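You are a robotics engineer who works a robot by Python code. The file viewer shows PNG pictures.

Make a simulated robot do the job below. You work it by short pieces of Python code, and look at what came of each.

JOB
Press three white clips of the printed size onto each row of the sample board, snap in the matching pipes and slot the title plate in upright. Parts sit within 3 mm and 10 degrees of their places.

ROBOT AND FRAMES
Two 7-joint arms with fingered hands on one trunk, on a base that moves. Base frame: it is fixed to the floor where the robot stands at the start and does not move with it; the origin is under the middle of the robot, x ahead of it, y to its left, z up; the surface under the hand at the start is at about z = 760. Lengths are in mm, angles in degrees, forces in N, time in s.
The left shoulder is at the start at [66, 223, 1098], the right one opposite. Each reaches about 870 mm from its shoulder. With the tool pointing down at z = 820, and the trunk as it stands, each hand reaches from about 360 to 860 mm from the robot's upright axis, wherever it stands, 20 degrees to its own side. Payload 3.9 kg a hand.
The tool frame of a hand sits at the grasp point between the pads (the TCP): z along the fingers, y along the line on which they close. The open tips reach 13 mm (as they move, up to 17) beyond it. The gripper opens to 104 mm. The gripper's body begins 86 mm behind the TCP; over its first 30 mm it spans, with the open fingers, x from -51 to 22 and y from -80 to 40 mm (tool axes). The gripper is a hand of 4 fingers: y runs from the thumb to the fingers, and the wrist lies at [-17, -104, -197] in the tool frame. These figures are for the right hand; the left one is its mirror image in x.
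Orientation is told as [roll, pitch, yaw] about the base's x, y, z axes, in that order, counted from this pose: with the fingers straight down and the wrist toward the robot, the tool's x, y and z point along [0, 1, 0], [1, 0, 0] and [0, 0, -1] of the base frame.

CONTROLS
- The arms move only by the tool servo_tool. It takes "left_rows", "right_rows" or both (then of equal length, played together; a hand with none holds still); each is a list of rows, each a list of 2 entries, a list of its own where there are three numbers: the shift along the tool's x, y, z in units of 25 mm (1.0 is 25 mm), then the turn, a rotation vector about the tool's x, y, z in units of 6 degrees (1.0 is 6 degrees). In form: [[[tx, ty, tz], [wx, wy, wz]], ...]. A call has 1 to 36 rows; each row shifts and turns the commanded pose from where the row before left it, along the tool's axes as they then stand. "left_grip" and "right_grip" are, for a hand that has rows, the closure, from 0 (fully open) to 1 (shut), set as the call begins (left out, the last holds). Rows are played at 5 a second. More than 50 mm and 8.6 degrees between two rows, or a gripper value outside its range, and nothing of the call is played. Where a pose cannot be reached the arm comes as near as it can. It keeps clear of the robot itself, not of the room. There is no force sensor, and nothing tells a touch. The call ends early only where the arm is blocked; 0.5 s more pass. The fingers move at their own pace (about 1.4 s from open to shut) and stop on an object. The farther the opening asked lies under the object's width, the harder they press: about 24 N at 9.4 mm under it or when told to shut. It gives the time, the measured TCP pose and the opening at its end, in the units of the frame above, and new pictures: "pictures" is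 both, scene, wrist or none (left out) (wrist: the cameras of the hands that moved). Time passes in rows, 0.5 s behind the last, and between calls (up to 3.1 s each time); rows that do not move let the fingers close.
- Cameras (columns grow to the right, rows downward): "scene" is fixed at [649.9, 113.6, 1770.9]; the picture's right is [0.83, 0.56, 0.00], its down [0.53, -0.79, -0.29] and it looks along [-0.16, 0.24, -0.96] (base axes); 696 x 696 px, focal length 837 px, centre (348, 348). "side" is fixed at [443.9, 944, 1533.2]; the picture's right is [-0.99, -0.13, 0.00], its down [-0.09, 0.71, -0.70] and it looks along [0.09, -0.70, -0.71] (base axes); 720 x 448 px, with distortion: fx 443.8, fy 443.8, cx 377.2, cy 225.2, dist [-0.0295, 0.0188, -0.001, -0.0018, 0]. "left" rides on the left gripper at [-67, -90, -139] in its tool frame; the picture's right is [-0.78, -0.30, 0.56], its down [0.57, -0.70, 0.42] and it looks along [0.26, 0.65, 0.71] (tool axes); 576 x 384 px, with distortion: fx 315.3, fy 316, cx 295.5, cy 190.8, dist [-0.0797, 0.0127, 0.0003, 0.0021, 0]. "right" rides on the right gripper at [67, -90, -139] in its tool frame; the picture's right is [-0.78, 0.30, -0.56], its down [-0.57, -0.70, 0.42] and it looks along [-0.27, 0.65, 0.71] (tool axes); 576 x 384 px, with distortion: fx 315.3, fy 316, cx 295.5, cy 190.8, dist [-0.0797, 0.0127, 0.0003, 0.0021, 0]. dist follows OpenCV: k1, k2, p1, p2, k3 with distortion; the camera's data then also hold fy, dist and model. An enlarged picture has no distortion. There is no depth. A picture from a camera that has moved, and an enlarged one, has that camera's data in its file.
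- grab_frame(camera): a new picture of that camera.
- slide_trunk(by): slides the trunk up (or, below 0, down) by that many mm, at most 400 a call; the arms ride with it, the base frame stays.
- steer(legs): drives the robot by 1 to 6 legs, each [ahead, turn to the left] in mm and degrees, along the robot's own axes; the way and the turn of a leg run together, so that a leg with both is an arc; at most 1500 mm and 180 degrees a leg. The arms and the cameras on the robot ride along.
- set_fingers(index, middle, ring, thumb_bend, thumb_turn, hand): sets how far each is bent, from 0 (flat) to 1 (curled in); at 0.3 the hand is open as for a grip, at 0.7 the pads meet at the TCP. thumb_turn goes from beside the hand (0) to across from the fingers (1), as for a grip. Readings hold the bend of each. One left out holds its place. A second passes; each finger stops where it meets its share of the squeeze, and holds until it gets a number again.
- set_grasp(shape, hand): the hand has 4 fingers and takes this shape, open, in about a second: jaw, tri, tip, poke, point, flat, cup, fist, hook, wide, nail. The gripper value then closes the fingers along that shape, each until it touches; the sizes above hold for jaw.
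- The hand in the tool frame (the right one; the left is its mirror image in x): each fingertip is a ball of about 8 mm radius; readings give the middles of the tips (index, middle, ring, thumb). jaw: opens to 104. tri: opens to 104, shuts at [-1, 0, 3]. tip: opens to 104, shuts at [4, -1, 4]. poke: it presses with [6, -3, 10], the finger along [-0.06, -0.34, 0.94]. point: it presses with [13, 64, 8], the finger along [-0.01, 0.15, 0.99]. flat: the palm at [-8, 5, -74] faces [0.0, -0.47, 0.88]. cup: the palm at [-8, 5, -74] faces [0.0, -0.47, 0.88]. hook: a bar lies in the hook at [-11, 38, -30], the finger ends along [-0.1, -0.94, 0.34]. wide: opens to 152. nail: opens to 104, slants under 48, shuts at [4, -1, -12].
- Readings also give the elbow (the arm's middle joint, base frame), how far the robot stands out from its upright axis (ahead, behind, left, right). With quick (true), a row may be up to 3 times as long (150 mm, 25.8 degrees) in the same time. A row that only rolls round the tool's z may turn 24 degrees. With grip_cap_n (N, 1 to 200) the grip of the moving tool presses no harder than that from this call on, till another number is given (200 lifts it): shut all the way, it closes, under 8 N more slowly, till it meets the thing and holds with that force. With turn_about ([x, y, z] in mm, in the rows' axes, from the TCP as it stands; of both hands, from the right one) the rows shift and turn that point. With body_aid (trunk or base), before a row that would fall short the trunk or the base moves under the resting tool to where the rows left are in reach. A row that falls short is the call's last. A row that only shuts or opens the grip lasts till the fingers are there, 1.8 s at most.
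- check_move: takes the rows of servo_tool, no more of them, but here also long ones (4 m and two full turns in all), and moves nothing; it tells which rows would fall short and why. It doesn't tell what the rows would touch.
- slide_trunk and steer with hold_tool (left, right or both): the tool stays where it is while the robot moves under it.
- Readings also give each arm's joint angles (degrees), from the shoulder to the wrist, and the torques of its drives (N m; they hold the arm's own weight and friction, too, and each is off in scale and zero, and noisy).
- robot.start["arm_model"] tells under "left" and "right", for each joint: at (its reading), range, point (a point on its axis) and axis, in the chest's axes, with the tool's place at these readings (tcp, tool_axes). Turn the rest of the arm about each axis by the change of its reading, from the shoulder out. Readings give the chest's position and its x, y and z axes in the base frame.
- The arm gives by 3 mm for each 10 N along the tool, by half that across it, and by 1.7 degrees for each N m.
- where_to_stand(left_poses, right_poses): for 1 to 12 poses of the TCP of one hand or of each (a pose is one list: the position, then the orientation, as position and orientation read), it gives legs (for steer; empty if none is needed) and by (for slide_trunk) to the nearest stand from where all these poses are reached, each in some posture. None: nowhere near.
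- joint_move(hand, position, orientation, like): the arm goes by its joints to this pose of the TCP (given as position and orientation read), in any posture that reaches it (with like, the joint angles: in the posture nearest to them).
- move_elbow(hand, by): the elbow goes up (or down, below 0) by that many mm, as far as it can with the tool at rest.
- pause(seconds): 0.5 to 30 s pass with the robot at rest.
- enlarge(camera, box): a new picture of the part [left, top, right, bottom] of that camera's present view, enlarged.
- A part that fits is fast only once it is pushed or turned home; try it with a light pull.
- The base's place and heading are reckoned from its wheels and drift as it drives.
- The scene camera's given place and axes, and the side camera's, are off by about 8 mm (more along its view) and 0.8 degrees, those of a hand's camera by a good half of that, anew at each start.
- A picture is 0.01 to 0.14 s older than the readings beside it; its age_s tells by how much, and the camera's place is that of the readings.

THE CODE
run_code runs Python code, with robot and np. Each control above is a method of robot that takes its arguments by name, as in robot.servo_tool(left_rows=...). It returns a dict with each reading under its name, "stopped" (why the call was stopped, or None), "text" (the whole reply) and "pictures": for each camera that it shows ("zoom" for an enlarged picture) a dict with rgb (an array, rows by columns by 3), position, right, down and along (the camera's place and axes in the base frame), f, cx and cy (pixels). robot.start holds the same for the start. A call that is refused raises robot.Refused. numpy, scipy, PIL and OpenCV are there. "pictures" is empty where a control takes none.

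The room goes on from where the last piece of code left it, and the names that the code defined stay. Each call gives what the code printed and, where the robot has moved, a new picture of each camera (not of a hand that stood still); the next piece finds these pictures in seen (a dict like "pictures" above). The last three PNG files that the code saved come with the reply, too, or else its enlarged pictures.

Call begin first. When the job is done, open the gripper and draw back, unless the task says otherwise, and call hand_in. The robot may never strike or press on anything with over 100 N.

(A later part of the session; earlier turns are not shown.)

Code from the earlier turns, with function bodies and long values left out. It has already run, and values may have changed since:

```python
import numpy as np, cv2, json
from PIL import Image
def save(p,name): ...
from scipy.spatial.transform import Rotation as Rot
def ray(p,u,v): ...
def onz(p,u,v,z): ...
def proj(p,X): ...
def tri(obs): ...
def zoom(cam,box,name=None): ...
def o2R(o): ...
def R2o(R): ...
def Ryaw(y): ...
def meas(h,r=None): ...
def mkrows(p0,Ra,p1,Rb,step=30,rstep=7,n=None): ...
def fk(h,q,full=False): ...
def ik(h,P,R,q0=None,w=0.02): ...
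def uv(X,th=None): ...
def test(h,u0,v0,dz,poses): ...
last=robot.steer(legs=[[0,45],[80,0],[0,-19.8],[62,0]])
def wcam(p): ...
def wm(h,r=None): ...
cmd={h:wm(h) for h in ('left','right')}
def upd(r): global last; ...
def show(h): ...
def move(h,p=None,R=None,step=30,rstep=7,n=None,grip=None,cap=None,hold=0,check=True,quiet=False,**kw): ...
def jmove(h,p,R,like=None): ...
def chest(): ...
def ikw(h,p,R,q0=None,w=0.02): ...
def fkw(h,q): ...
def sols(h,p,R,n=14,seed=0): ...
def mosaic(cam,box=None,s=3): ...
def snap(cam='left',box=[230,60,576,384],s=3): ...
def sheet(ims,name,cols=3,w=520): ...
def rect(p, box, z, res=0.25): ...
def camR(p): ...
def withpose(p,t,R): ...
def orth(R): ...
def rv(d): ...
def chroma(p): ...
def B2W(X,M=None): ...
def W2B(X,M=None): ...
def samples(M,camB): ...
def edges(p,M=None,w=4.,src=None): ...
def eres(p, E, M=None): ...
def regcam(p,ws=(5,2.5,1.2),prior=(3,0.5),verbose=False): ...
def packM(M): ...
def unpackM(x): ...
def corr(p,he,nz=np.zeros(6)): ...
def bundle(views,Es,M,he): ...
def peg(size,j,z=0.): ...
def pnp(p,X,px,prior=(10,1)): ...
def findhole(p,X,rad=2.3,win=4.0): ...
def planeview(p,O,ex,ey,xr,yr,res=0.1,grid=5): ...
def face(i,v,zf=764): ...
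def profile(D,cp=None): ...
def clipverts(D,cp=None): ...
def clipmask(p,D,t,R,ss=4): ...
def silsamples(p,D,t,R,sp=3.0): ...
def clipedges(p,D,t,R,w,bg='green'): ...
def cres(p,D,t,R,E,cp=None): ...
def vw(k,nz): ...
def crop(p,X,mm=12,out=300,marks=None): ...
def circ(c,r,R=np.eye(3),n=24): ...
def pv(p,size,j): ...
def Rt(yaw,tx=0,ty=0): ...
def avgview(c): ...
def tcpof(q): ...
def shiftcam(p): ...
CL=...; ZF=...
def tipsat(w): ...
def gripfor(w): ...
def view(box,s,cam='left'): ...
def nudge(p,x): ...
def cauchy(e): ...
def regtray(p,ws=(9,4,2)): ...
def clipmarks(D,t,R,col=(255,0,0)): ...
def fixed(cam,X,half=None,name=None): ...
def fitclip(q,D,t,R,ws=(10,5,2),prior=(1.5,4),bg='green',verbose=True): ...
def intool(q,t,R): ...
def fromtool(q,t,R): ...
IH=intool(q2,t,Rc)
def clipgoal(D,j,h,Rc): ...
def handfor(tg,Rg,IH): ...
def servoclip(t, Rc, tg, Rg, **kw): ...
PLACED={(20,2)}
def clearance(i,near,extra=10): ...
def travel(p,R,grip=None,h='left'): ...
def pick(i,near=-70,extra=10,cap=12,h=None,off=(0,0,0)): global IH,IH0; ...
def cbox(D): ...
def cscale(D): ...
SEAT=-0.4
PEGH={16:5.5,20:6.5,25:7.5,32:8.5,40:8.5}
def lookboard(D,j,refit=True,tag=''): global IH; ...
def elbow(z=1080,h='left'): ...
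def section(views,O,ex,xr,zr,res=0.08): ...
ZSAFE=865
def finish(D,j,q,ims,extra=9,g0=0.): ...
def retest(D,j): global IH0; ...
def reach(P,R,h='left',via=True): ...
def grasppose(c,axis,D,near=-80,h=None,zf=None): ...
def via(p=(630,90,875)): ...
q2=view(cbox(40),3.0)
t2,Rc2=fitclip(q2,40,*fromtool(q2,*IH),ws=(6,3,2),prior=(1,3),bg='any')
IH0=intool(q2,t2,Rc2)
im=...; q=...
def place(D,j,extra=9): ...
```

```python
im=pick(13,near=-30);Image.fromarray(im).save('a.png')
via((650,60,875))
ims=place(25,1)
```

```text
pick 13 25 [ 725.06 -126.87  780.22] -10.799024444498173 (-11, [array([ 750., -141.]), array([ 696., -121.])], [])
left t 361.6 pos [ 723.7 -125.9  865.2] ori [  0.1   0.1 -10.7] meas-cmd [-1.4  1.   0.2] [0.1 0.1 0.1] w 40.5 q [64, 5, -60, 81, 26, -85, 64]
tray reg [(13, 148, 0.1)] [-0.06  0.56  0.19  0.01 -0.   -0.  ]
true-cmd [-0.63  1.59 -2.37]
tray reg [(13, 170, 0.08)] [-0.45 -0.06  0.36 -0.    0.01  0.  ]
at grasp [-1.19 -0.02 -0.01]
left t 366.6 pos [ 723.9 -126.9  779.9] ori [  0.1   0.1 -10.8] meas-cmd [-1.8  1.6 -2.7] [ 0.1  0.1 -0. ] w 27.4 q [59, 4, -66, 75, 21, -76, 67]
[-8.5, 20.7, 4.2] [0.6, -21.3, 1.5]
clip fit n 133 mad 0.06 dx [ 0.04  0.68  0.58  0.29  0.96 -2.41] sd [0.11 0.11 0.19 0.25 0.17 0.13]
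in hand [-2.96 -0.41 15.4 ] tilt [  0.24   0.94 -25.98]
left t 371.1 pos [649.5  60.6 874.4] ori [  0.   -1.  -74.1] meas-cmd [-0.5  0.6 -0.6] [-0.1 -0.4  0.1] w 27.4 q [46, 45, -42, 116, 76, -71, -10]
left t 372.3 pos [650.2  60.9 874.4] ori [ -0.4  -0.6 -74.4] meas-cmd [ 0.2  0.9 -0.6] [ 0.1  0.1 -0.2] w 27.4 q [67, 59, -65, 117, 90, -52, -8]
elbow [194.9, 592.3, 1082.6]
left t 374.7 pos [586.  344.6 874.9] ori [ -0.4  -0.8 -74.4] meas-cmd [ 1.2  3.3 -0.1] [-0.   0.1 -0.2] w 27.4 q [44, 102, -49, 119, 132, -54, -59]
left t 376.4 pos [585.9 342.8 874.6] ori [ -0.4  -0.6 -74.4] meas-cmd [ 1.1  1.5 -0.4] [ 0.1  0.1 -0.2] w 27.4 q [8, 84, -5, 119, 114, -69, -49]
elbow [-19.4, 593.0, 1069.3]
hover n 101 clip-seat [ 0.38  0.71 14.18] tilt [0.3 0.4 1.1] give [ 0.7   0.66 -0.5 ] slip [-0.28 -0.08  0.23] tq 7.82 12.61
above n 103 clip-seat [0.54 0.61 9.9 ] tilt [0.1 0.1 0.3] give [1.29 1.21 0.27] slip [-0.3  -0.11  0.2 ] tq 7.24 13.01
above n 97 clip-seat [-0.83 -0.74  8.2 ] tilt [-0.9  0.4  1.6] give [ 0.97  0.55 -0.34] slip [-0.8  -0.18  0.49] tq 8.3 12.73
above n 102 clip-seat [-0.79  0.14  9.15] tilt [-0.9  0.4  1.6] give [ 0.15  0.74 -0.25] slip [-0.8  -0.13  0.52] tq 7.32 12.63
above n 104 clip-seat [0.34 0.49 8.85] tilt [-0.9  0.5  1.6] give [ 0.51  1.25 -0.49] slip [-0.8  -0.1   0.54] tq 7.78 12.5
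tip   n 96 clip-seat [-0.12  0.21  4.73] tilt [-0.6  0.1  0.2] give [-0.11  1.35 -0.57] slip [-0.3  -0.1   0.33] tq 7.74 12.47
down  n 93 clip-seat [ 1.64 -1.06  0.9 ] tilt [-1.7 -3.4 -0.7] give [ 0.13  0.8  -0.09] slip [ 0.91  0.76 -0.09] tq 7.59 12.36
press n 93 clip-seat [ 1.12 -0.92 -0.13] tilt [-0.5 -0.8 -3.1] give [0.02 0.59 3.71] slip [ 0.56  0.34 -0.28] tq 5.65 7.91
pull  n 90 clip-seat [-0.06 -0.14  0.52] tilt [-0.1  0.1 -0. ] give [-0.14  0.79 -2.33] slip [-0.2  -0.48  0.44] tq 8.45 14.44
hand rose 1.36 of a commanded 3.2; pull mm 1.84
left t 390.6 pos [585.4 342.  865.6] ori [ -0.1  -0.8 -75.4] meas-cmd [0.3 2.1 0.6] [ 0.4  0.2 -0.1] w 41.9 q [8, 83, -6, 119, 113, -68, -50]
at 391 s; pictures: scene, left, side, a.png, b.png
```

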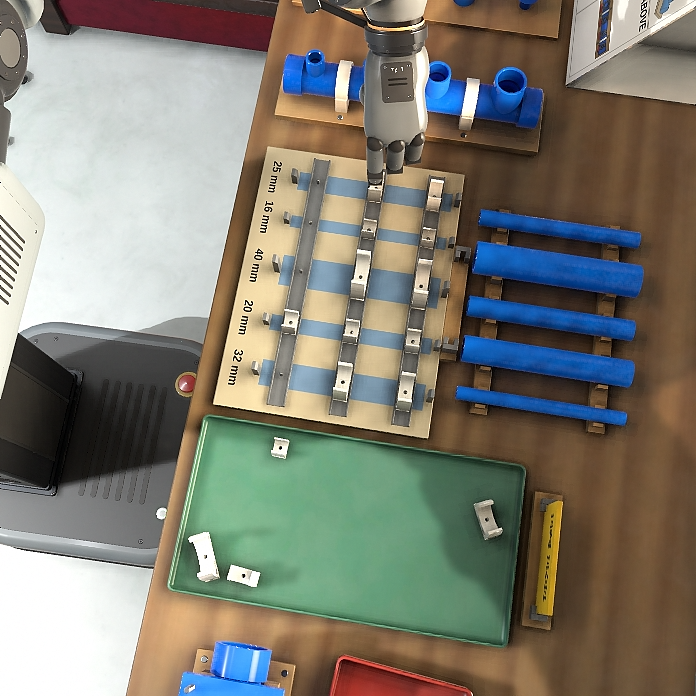

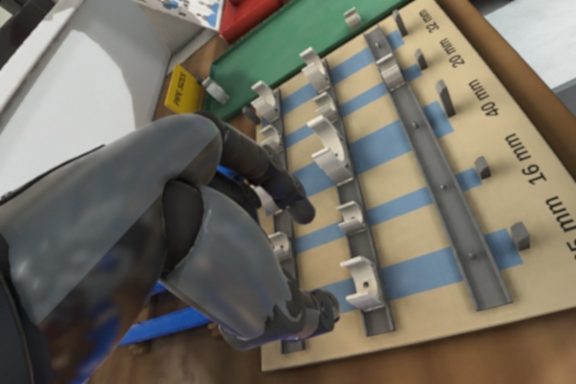

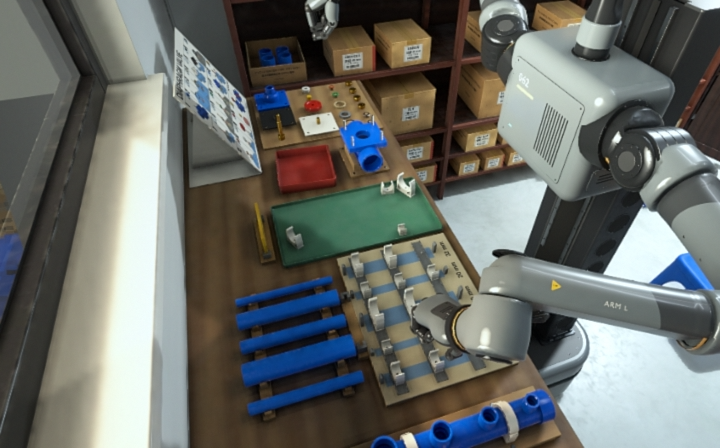

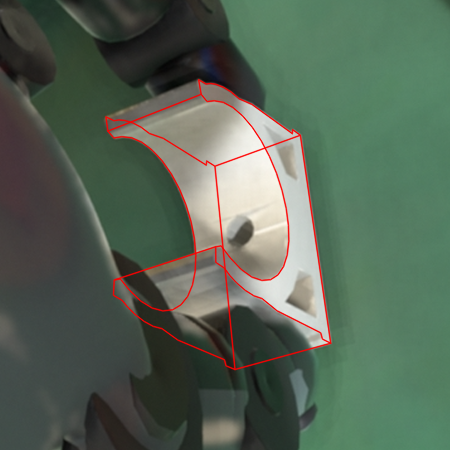

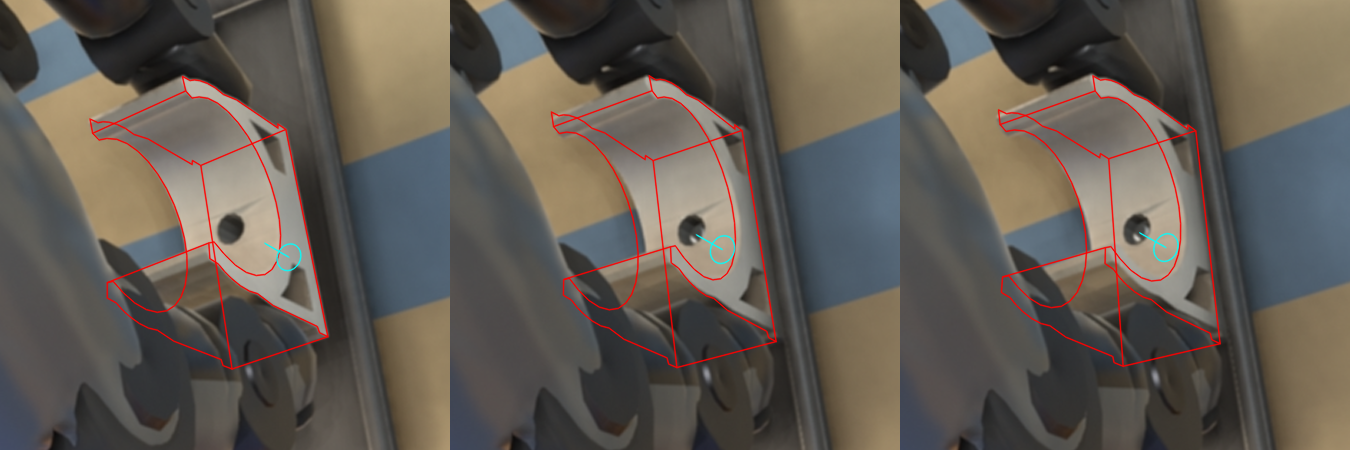

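```python
im=pick(7,near=-60);Image.fromarray(im).save('a.png')
via((620,60,875))
def trunk(by):
    z0=last['chest position'][2];r=upd(robot.slide_trunk(by=float(by)));print(r['chest position'],z0,r['trunk travel left (down, up)'])
    for h in cmd: cmd[h]=(cmd[h][0]+[0,0,by],cmd[h][1]);show(h)
trunk(80)
move('left',(600,70,870))
ims=place(32,0)
```

```text
pick 7 32 [779.62 -44.05 782.72] -52.78693459256709 (-53, [array([791., -76.]), array([759., -17.])], [])
left t 394.2 pos [781.  -43.5 866.6] ori [ -0.1   0.3 -52.7] meas-cmd [1.4 0.6 1.6] [0.2 0.3 0.1] w 49.3 q [66, 22, -54, 80, 61, -64, 8]
tray reg [(7, 135, 0.12)] [-0.92  0.9   0.15  0.01  0.01 -0.  ]
true-cmd [ 0.36  1.79 -1.69]
tray reg [(7, 146, 0.1)] [ 0.5  -0.32 -0.58  0.01 -0.01 -0.01]
at grasp [-0.44 -0.28  0.27]
left t 399.2 pos [779.3 -44.7 783.5] ori [ -0.1   0.3 -52.7] meas-cmd [ 0.1  1.2 -0.9] [0.2 0.3 0.1] w 36.4 q [60, 19, -58, 75, 57, -56, 6]
[-9.0, 23.8, 4.1] [0.1, -27.1, 2.5]
clip fit n 111 mad 0.06 dx [-0.39 -0.39  0.68  0.15  0.27 -1.23] sd [0.14 0.15 0.3  0.35 0.14 0.14]
in hand [-3.51 -0.93 18.1 ] tilt [  0.12   0.28 114.72]
left t 403.1 pos [621.7  62.  872.7] ori [  0.2   0.7 -76.8] meas-cmd [ 1.7  2.  -2.3] [ 0.2 -0.  -0. ] w 36.4 q [46, 49, -44, 122, 77, -71, -9]
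left t 404.1 pos [620.1  61.7 872.8] ori [  0.1   0.8 -76.8] meas-cmd [ 0.1  1.7 -2.2] [ 0.2  0.1 -0. ] w 36.4 q [65, 61, -64, 123, 88, -54, -6]
elbow [187.8, 596.0, 1079.1]
[108.9, 87.7, 1176.6] 1094.4 [-630.0, 310.0]
left t 405.6 pos [621.3  62.1 952.6] ori [  0.    0.8 -76.8] meas-cmd [ 1.3  2.1 -2.4] [ 0.2  0.2 -0. ] w 36.4 q [66, 61, -65, 122, 88, -53, -6]
right t 405.6 pos [ 601.4 -398.4 1157.4] ori [ -0.2  -0.2 -20. ] meas-cmd [ 1.4  1.6 -2.6] [-0.3 -0.1 -0. ] w 0.0 q [74, 130, -63, 111, -79, 64, -153]
left t 406.6 pos [598.6  72.8 867.7] ori [  0.    0.8 -76.8] meas-cmd [-1.4  2.8 -2.3] [ 0.2  0.2 -0. ] w 36.4 q [56, 60, -71, 124, 75, -46, -6]
left t 407.8 pos [514.   84.9 868.1] ori [  0.1   0.8 -76.8] meas-cmd [ 0.6  3.3 -1.9] [ 0.2  0.1 -0. ] w 36.4 q [49, 70, -73, 140, 62, -44, 4]
hover n 31 clip-seat [ 0.61  3.06 14.83] tilt [ 0.3 -0.1  0.1] give [ 0.4   3.06 -0.8 ] slip [0.22 0.15 0.28] tq 8.02 10.36
above n 27 clip-seat [0.03 0.26 9.68] tilt [ 0.3 -0.   0.1] give [ 0.49  3.29 -1.3 ] slip [0.17 0.1  0.19] tq 8.35 9.81
tip   n 26 clip-seat [-0.11 -0.02  5.02] tilt [ 0.2 -1.1  1. ] give [ 0.4   3.45 -1.75] slip [0.11 0.28 0.32] tq 8.25 9.79
down  n 27 clip-seat [-0.06 -0.18  0.58] tilt [ 0.  -0.1  1. ] give [ 0.68  3.13 -1.36] slip [-0.22  0.03  0.13] tq 8.74 9.68
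press n 28 clip-seat [ 0.35 -0.13  0.38] tilt [-0.  -0.3  1.1] give [0.7  3.3  3.26] slip [ 0.1   0.22 -0.2 ] tq 6.49 5.69
pull  n 26 clip-seat [-0.18  0.59  1.2 ] tilt [0.5 0.2 0.8] give [ 0.57  3.64 -3.31] slip [-0.12 -0.22  0.19] tq 9.01 11.24
hand rose 1.19 of a commanded 3.2; pull mm 2.01
left t 420.6 pos [512.3  80.3 863.2] ori [  0.1   0.9 -76.8] meas-cmd [-0.5  2.  -1.8] [ 0.3  0.1 -0. ] w 48.2 q [49, 68, -73, 140, 60, -45, 5]
at 421 s; pictures: scene, right, left, side, a.png, b.png
```

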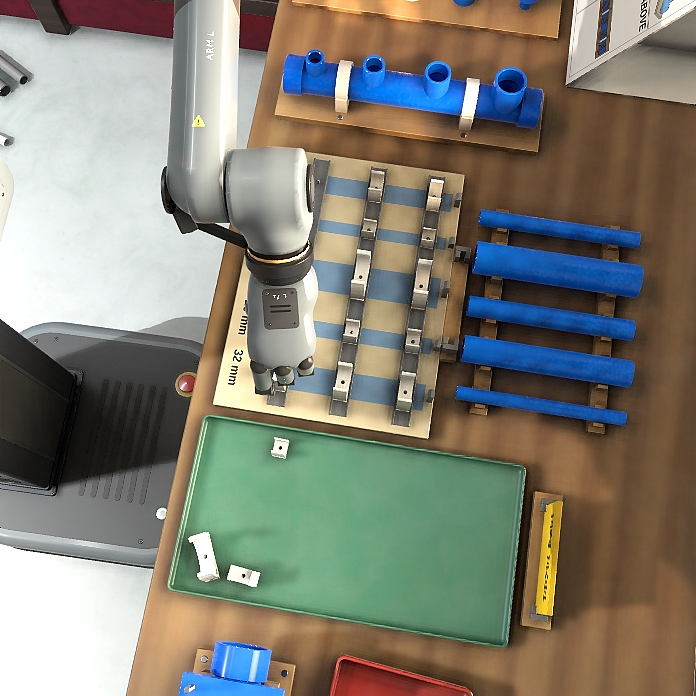

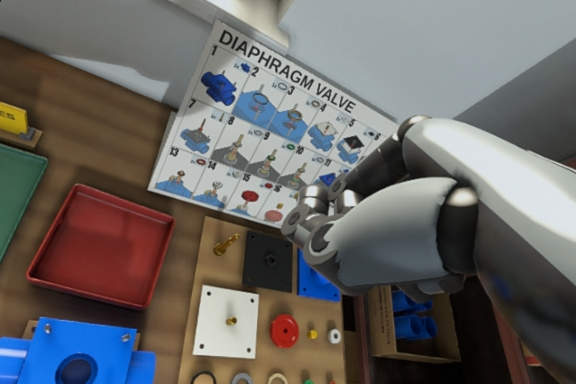

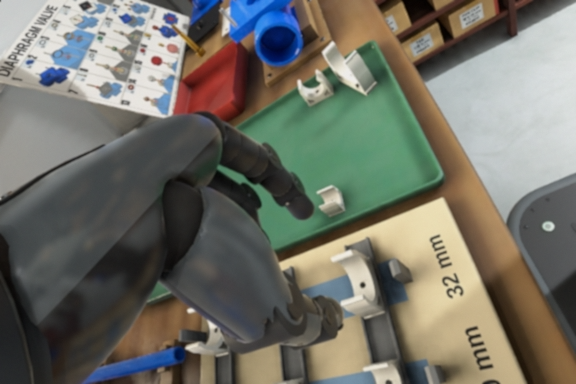

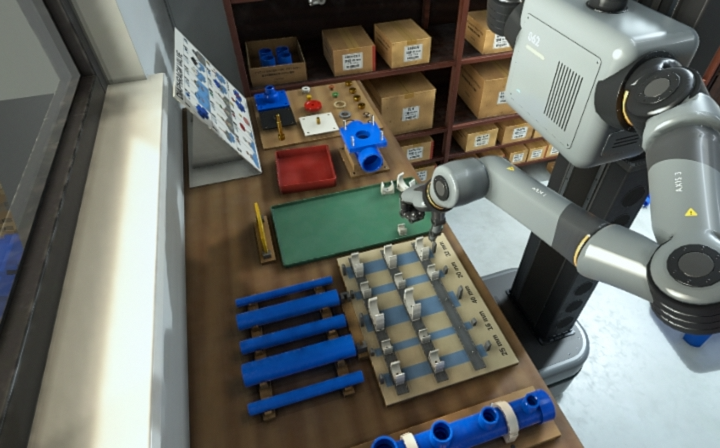

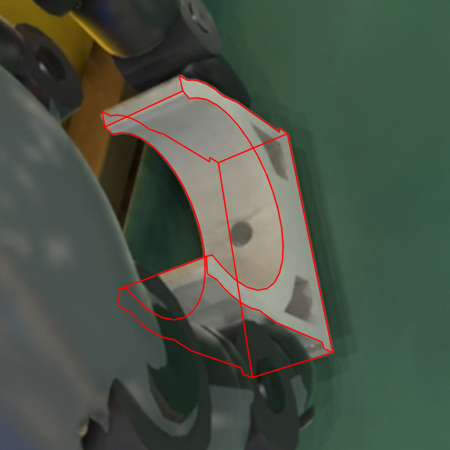

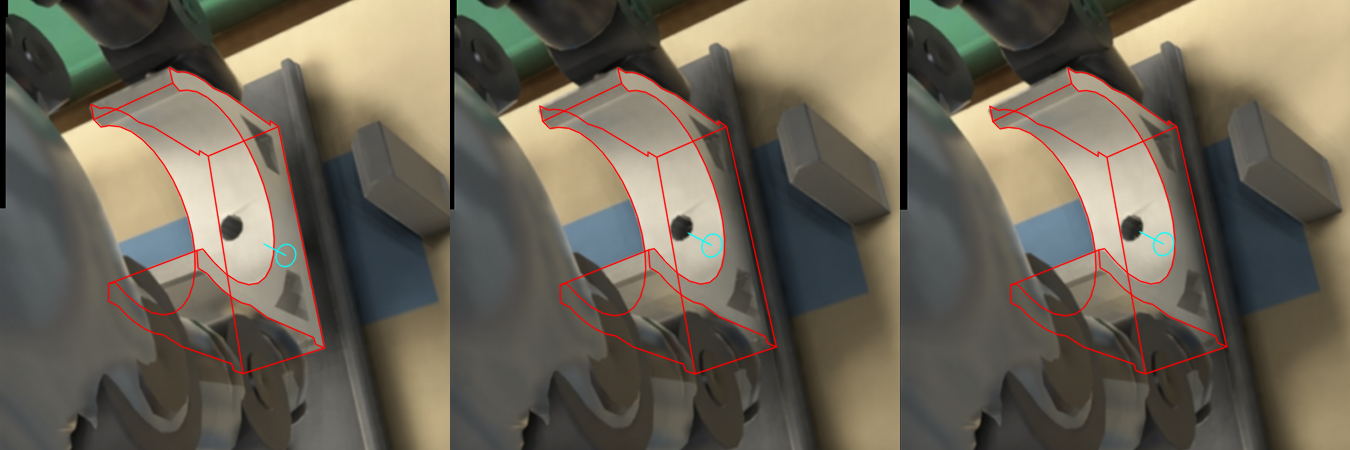

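```python
cmd['left']=(cmd['left'][0]+[0.3,2.3,-1.3],cmd['left'][1])
P,R,yaw=grasppose(CL[1],CL[1,2],16,-70,17.2);P=P+[0,-1.0,0]
travel(np.r_[P[:2],ZSAFE],R,grip=gripfor(26))
move('left',P+[0,0,16],R,step=15,hold=1)
q=regtray(view([295,110,520,330],2.4));err=tcpof(q)[0]-cmd['left'][0];print(err)
move('left',P-err+[0,0,5],R,step=5,hold=1)
q=regtray(view([265,190,375,315],2.9));e=tcpof(q)[0]-P-[0,0,5];print(e)
move('left',cmd['left'][0]-e*[.8,.8,.6]-[0,0,5],R,step=2,hold=1)
q=regtray(view([265,190,375,315],2.9));print(tcpof(q)[0]-P)
F=np.array(last['left_fingertips']);pt,Rtr=tcpof(q);print([(pt+Rtr@f).round(1) for f in (F[0],F[3])])
im=crop(q,pt,35,600,clipmarks(16,np.r_[CL[1,:2],ZF],rv([0,0,CL[1,2]]))+[(circ(pt+Rtr@f,8,camR(q)),(0,255,255)) for f in (F[0],F[3])]);Image.fromarray(im).save('a.png')
```

```text
left t 421.7 pos [527.8  -5.2 863.9] ori [  0.1   0.3 -76.2] meas-cmd [-1.4  1.1 -1.1] [ 0.3 -0.  -0.1] w 28.1 q [53, 50, -75, 130, 53, -51, 15]
left t 423.2 pos [528.   -4.6 799.2] ori [  0.1   0.3 -76.2] meas-cmd [-1.2  1.6 -1.7] [ 0.3 -0.  -0.1] w 25.7 q [48, 47, -80, 124, 46, -46, 13]
tray reg [(1, 98, 0.14)] [ 0.07  0.33  0.23  0.   -0.   -0.  ]
[-1.22  1.8  -1.19]
left t 424.2 pos [530.2  -7.  789.8] ori [  0.3   0.3 -76.4] meas-cmd [-0.2  1.1 -1.3] [ 0.4 -0.2 -0.3] w 25.7 q [48, 46, -80, 122, 46, -45, 12]
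tray reg [(1, 130, 0.14)] [ 0.34  0.15  0.31  0.   -0.   -0.  ]
[ 1.23 -0.65  0.94]
left t 425.2 pos [529.2  -6.  786.7] ori [  0.1   0.3 -76.3] meas-cmd [-0.2  1.6  1.2] [ 0.3 -0.  -0.2] w 26.3 q [47, 46, -81, 122, 45, -45, 12]
tray reg [(1, 132, 0.12)] [ 0.42 -0.15  0.5   0.   -0.   -0.01]
[ 0.49 -0.49  2.01]
[array([525.2, -28.9, 782.5]), array([524.4,  16.5, 784.5])]
at 425 s; pictures: scene, left, side, a.png
```

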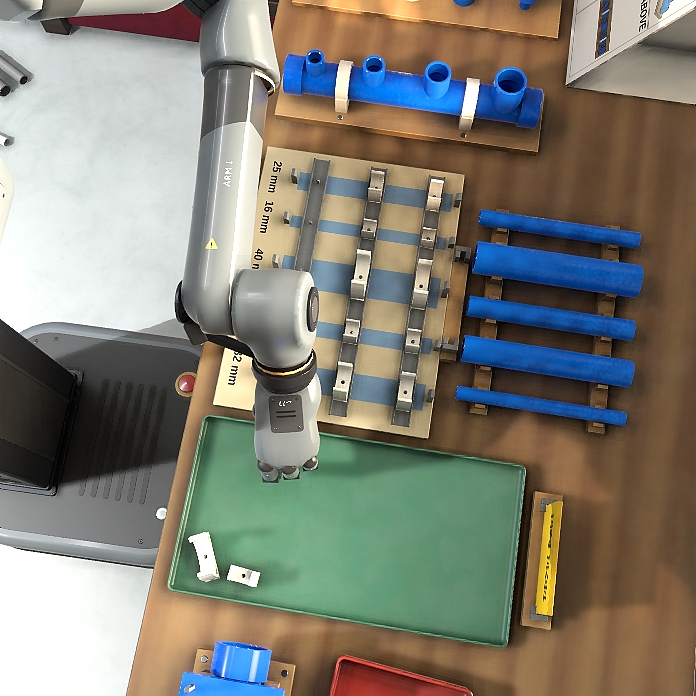

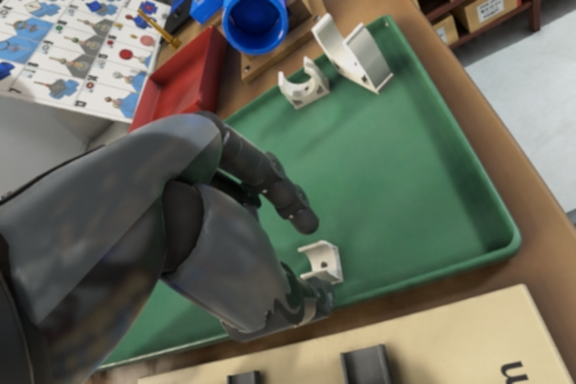

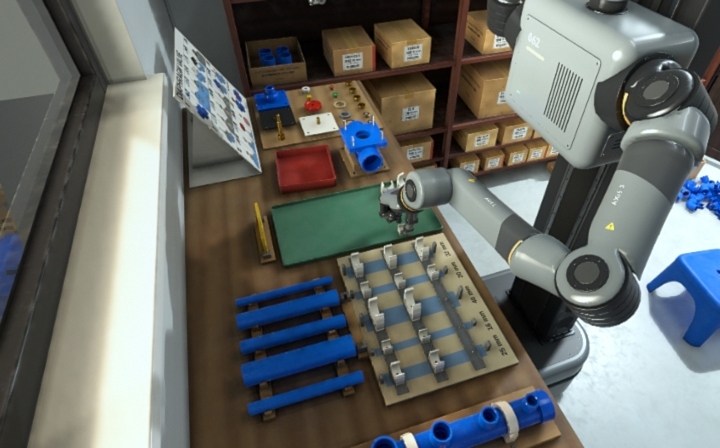

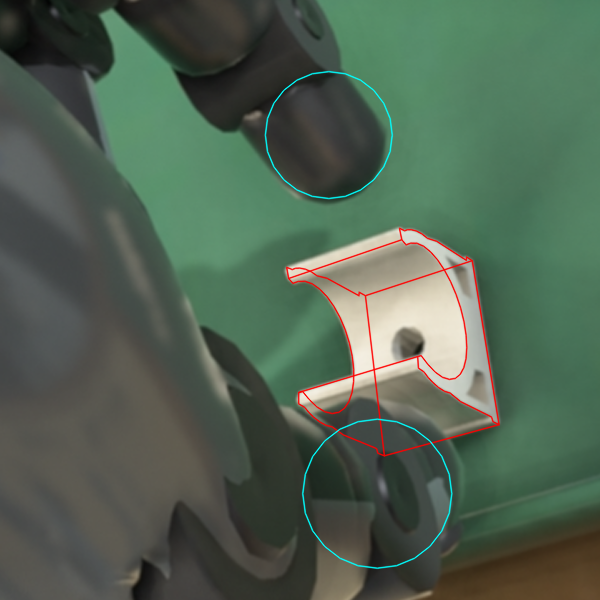

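```python
move('left',cmd['left'][0]+[0,0,2],step=2,quiet=True)
move('left',cmd['left'][0]+[0,-3.8,0],step=1.5,quiet=True)
move('left',cmd['left'][0]+[0,0,-2.5],step=1.5,hold=1)
q=regtray(view([265,190,375,315],2.9));print(tcpof(q)[0]-P,tcpof(q)[0]-cmd['left'][0])
r=move('left',grip=1.0,cap=4,hold=6);print(r['left_fingertips'])
q=view(cbox(16),3.75);t,Rc=fitclip(q,16,np.r_[CL[1,:2]+[0,-2],ZF],rv([0,0,CL[1,2]]),ws=(20,10,5,2),prior=(3,5));print(t,Rot.from_matrix(Rc).as_euler('xyz',degrees=True));IH=intool(q,t,Rc)
Image.fromarray(crop(q,t+[0,0,8],28,600,clipmarks(16,t,Rc))).save('a.png')
```

```text
left t 427.4 pos [530.6 -11.9 784.5] ori [  0.1   0.2 -76.3] meas-cmd [ 1.2 -0.5 -0.5] [ 0.2 -0.  -0.2] w 27.2 q [47, 45, -81, 121, 45, -45, 12]
tray reg [(1, 44, 0.4)] [-0.44  0.81 -0.38  0.    0.   -0.  ]
[ 0.06 -4.47 -1.22] [-0.18  0.61 -1.35]
left t 429.6 pos [530.8 -11.7 784.8] ori [  0.2   0.2 -76.3] meas-cmd [ 1.4 -0.4 -0.2] [ 0.2 -0.1 -0.2] w 13.6 q [47, 45, -81, 121, 45, -45, 12]
[[-8.1, 12.6, 3.5], [11.3, -3.7, -54.1], [30.2, -5.8, -60.8], [0.9, -17.7, 2.9]]
clip fit n 108 mad 0.07 dx [-3.53 -0.79  0.66  0.07  0.7  -0.49] sd [0.17 0.16 0.31 0.46 0.48 0.28]
[526.09 -10.25 764.88] [ 0.07  0.7  87.72]
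at 430 s; pictures: scene, left, side, a.png
```

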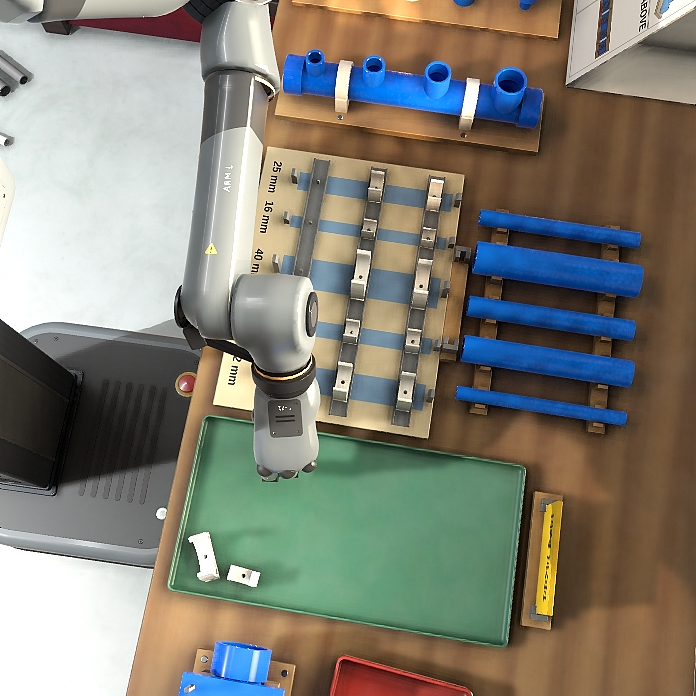

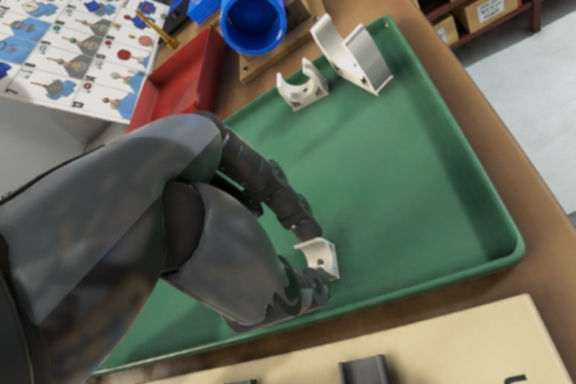

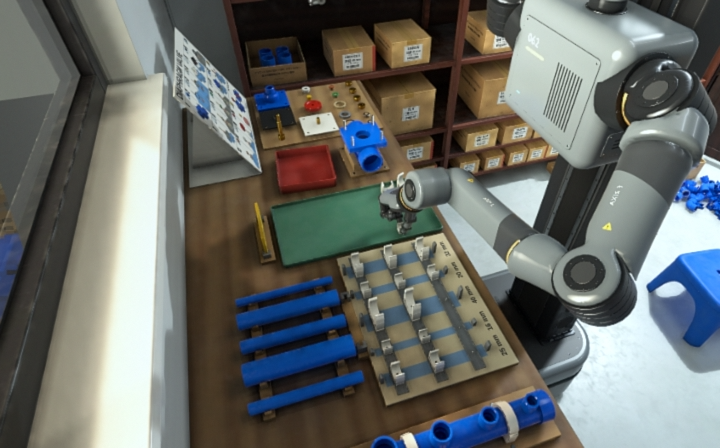

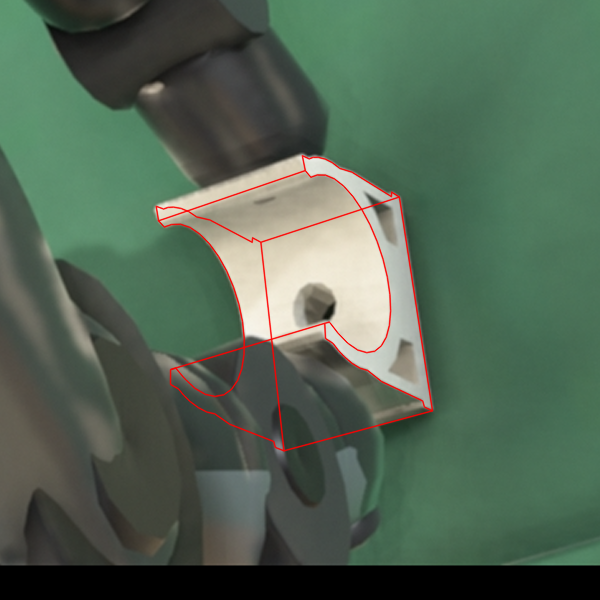

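```python
move('left',cmd['left'][0]+[0,0,1.5],step=1.5,quiet=True)
move('left',cmd['left'][0]+[0,-20,0],step=3,quiet=True)
move('left',cmd['left'][0]+[0,0,-1.8],step=1,hold=1)
move('left',grip=gripfor(32),hold=4,cap=12)
q=view([255,195,375,315],3.1);t,Rc=fitclip(q,16,*fromtool(q,*IH),ws=(20,10,5,2),prior=(3,5));e=Rot.from_matrix(Rc).as_euler('xyz',degrees=True);print(t,e)
d=t-q['position'];t=q['position']+d*(ZF-q['position'][2])/d[2];print(t)
CL[1]=[t[0],t[1],e[2]]
Image.fromarray(crop(q,t+[0,0,8],28,600,clipmarks(16,t,rv([0,0,e[2]])))).save('a.png')
move('left',cmd['left'][0]+[0,0,20],step=6)
```

```text
left t 432.5 pos [531.2 -30.6 784.7] ori [  0.2   0.2 -76.3] meas-cmd [ 1.8  0.8 -0. ] [ 0.2 -0.1 -0.2] w 13.6 q [48, 41, -81, 119, 44, -46, 14]
left t 434.7 pos [531.2 -30.5 784.6] ori [  0.2   0.2 -76.3] meas-cmd [ 1.8  0.9 -0.1] [ 0.2 -0.1 -0.2] w 31.3 q [48, 41, -81, 119, 44, -46, 14]
clip fit n 153 mad 0.1 dx [-0.36 -0.33 -0.23  0.08 -0.71  1.1 ] sd [0.1  0.13 0.23 0.33 0.2  0.19]
[527.25 -29.7  763.68] [ 0.2  -0.01 88.89]
[526.98 -29.47 764.22]
left t 436.0 pos [530.7 -30.8 803.3] ori [  0.2   0.2 -76.3] meas-cmd [ 1.3  0.6 -1.4] [ 0.2 -0.1 -0.2] w 31.3 q [49, 42, -80, 121, 45, -48, 15]
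at 436 s; pictures: scene, left, side, a.png
```

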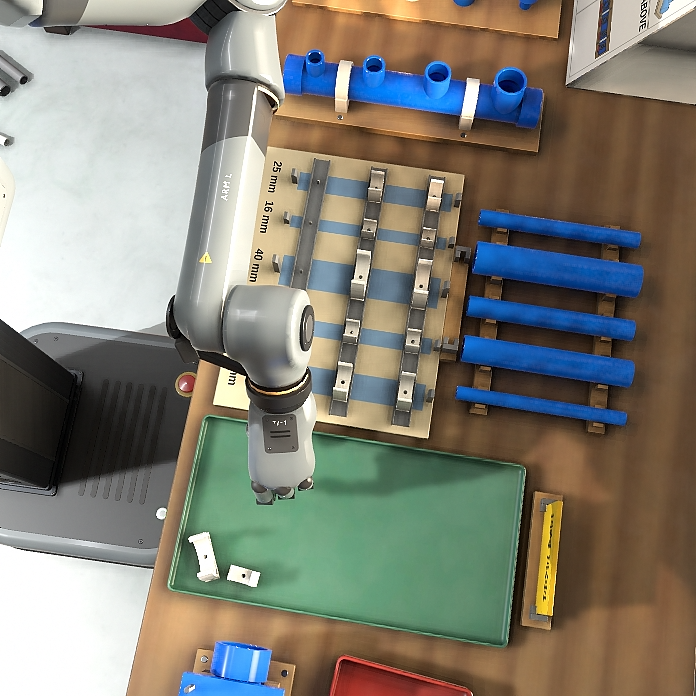

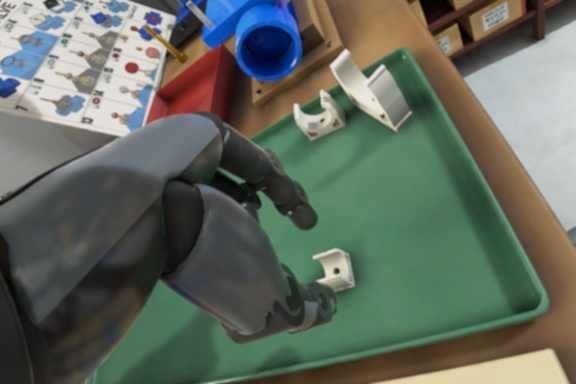

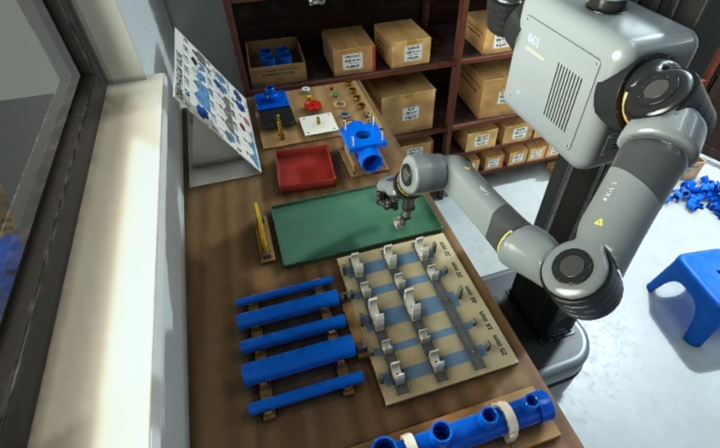

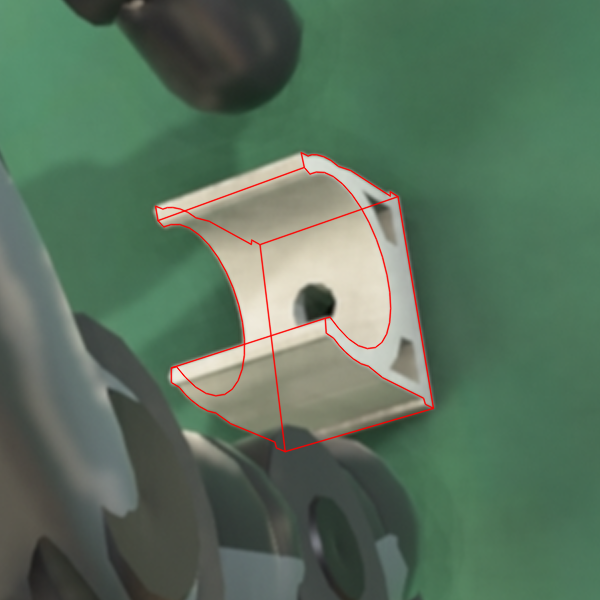

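```python
im=pick(1,near=-70,h=11.8);Image.fromarray(im).save('a.png')
ims=place(16,0)
```

```text
pick 1 16 [530.73 -30.15 779.52] -75.42059119701167 (-75, [array([528., -54.]), array([525.,  -7.])], [])
left t 437.5 pos [530.9 -30.4 864. ] ori [  0.2   0.3 -75.6] meas-cmd [ 0.1 -0.3 -1. ] [ 0.3 -0.1 -0.2] w 30.1 q [54, 45, -75, 128, 51, -54, 17]
tray reg [(1, 108, 0.18), (9, 70, 0.13)] [ 0.56  0.9   0.58  0.04 -0.01 -0.09]
true-cmd [ 0.76  0.08 -1.27]
tray reg [(1, 140, 0.1)] [ 0.47  1.27 -0.04 -0.   -0.    0.  ]
at grasp [-0.71 -0.08  0.31]
left t 442.5 pos [529.6 -30.5 779.4] ori [  0.2   0.3 -75.6] meas-cmd [-0.4 -0.3 -1.4] [ 0.3 -0.1 -0.2] w 14.8 q [47, 41, -81, 118, 42, -46, 15]
[-8.9, 13.5, 3.8] [1.2, -16.1, 3.0]
clip fit n 132 mad 0.08 dx [-0.16 -0.7   0.83 -0.18 -0.91 -4.38] sd [0.13 0.14 0.27 0.44 0.19 0.18]
in hand [-2.08 -1.24 14.78] tilt [-0.18 -1.01 84.55]
left t 447.1 pos [510.5 282.6 865. ] ori [ -0.4  -0.7 -69.7] meas-cmd [0.7 0.3 0. ] [-0.1  0.1 -0.3] w 15.9 q [41, 105, -66, 139, 111, -30, -44]
left t 449.1 pos [511.  282.6 864.2] ori [ -0.4  -0.6 -69.3] meas-cmd [ 1.2  0.3 -0.8] [-0.   0.1  0.1] w 15.9 q [-12, 87, -7, 137, 97, -47, -37]
elbow [-61.8, 578.6, 1154.5]
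hover n 55 clip-seat [ 0.51  0.19 12.53] tilt [0.6 0.5 2.6] give [ 0.97  0.29 -0.19] slip [-0.42 -0.05  0.18] tq 5.01 10.48
above n 53 clip-seat [0.51 0.23 7.63] tilt [ 0.4 -0.1  0.1] give [1.46 0.42 0.39] slip [-0.41 -0.07  0.22] tq 5.82 10.55
tip   n 50 clip-seat [-0.04  0.28  2.6 ] tilt [ 0.8 -2.1 -0.5] give [0.93 0.62 0.23] slip [0.07 0.02 0.06] tq 5.2 9.65
down  n 49 clip-seat [-0.02  0.12  0.16] tilt [ 0.5 -0.2 -0.4] give [1.26 0.8  0.39] slip [-0.28 -0.04  0.06] tq 4.72 9.6
press n 48 clip-seat [ 0.75 -0.36 -0.54] tilt [ 0.1 -0.5  0.2] give [1.69 0.6  4.05] slip [-0.08  0.33 -0.23] tq 3.58 6.21
pull  n 49 clip-seat [0.15 0.22 0.43] tilt [ 0.4 -0.1 -0.3] give [ 1.46  0.72 -1.43] slip [-0.25 -0.22  0.18] tq 4.3 10.32
hand rose 1.38 of a commanded 3.2; pull mm 1.82
left t 461.5 pos [508.9 282.2 864.8] ori [  0.  -1. -72.] meas-cmd [ 0.2  0.5 -0.2] [0.3 0.1 0. ] w 31.7 q [-12, 87, -6, 136, 100, -48, -42]
at 461 s; pictures: scene, left, side, a.png, b.png
```

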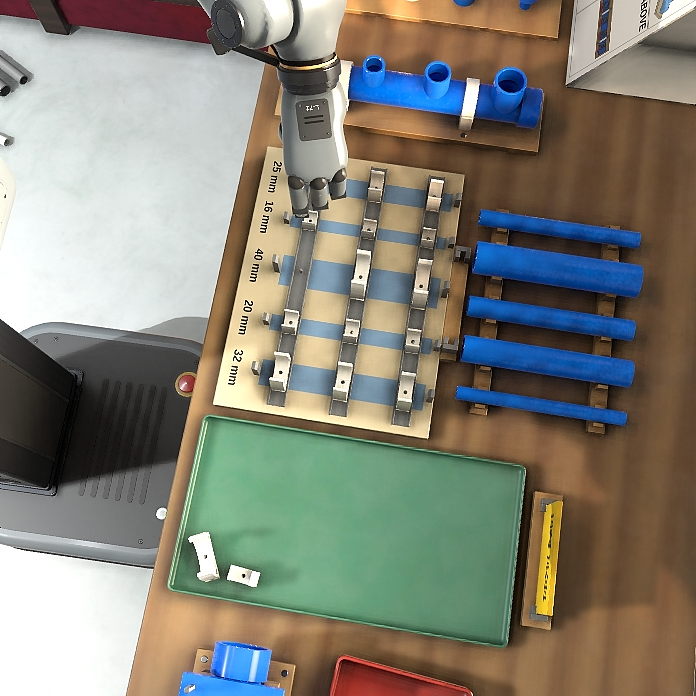

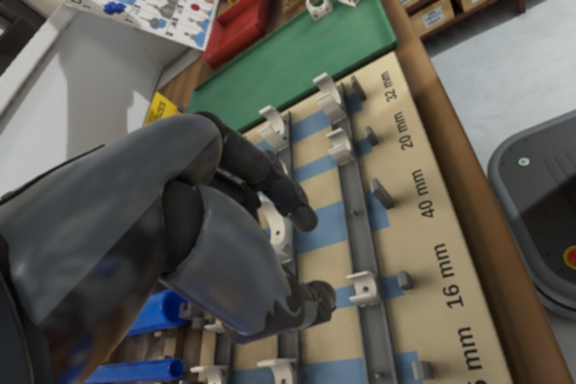

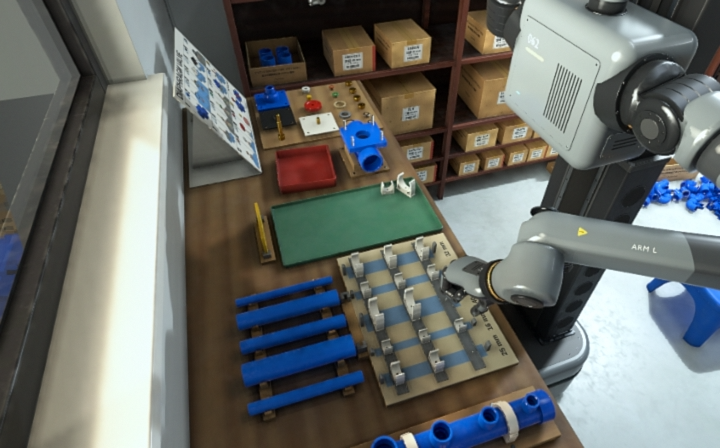

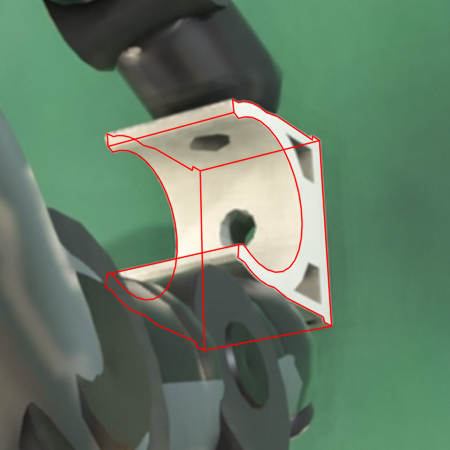

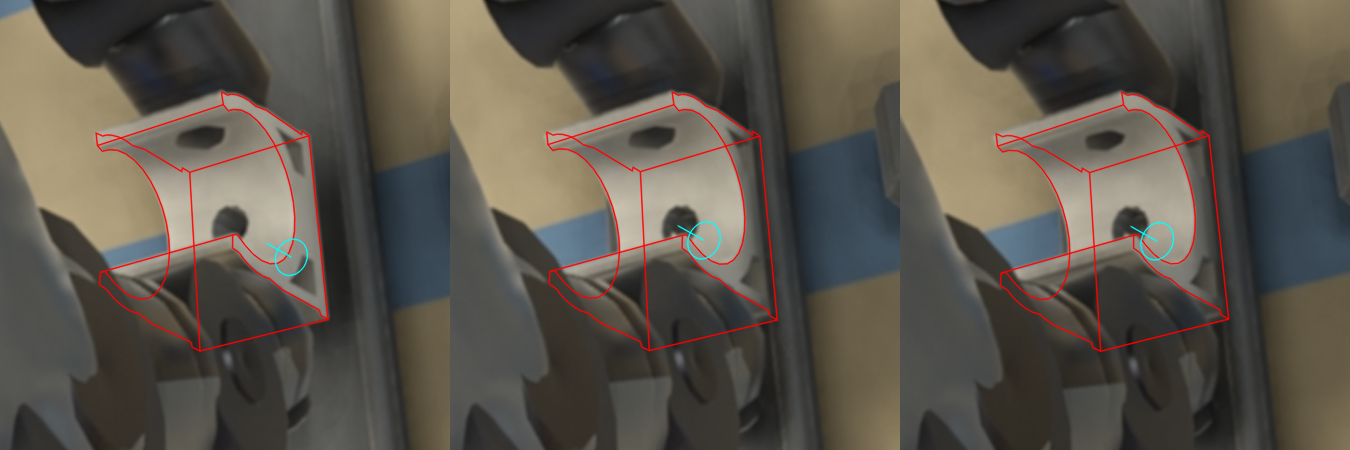

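```python
im=pick(8,near=-60,h=22.5,extra=8);Image.fromarray(im).save('a.png')
move('left',cmd['left'][0]+[0,0,10],quiet=True)
ims=place(40,0,extra=7)
```

```text
pick 8 40 [ 471.75 -140.16  790.22] -53.5555395652101 (-54, [array([ 485., -175.]), array([ 449., -109.])], [(9, 25, np.float64(8.0), np.float64(0.0), 12)])
left t 465.5 pos [ 472.8 -140.2  862.3] ori [ -0.2   0.4 -53.8] meas-cmd [ 1.1  0.  -2.7] [ 0.2  0.4 -0.2] w 57.3 q [26, 7, -70, 117, 10, -83, 31]
tray reg [(8, 180, 0.14), (9, 51, 0.12)] [ 0.28  0.95  0.33  0.02 -0.01 -0.03]
true-cmd [ 0.92  1.37 -2.2 ]
tray reg [(8, 167, 0.18), (9, 25, 0.14)] [ 0.04 -0.14  0.46  0.   -0.02 -0.05]
at grasp [-0.57  0.69  1.55]
left t 470.6 pos [ 471.2 -140.1  789.8] ori [ -0.1   0.3 -53.8] meas-cmd [-0.2  2.2 -1.4] [ 0.2  0.3 -0.2] w 43.0 q [22, 10, -74, 110, 6, -72, 31]
[-9.1, 29.2, 3.0] [1.1, -32.2, 2.6]
Traceback (most recent call last):
  File "code63", line 1, in <module>
    im=pick(8,near=-60,h=22.5,extra=8);Image.fromarray(im).save('a.png')
  File "code37", line 40, in pick
    assert abs(r['left_gripper_width']-(1.254*D-3))<4
           ^^^^^^^^^^^^^^^^^^^^^^^^^^^^^^^^^^^^^^^^^^
AssertionError
at 471 s; pictures: scene, left, side, 1374_zoom.png, 1378_zoom.png, 1379_zoom.png
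```

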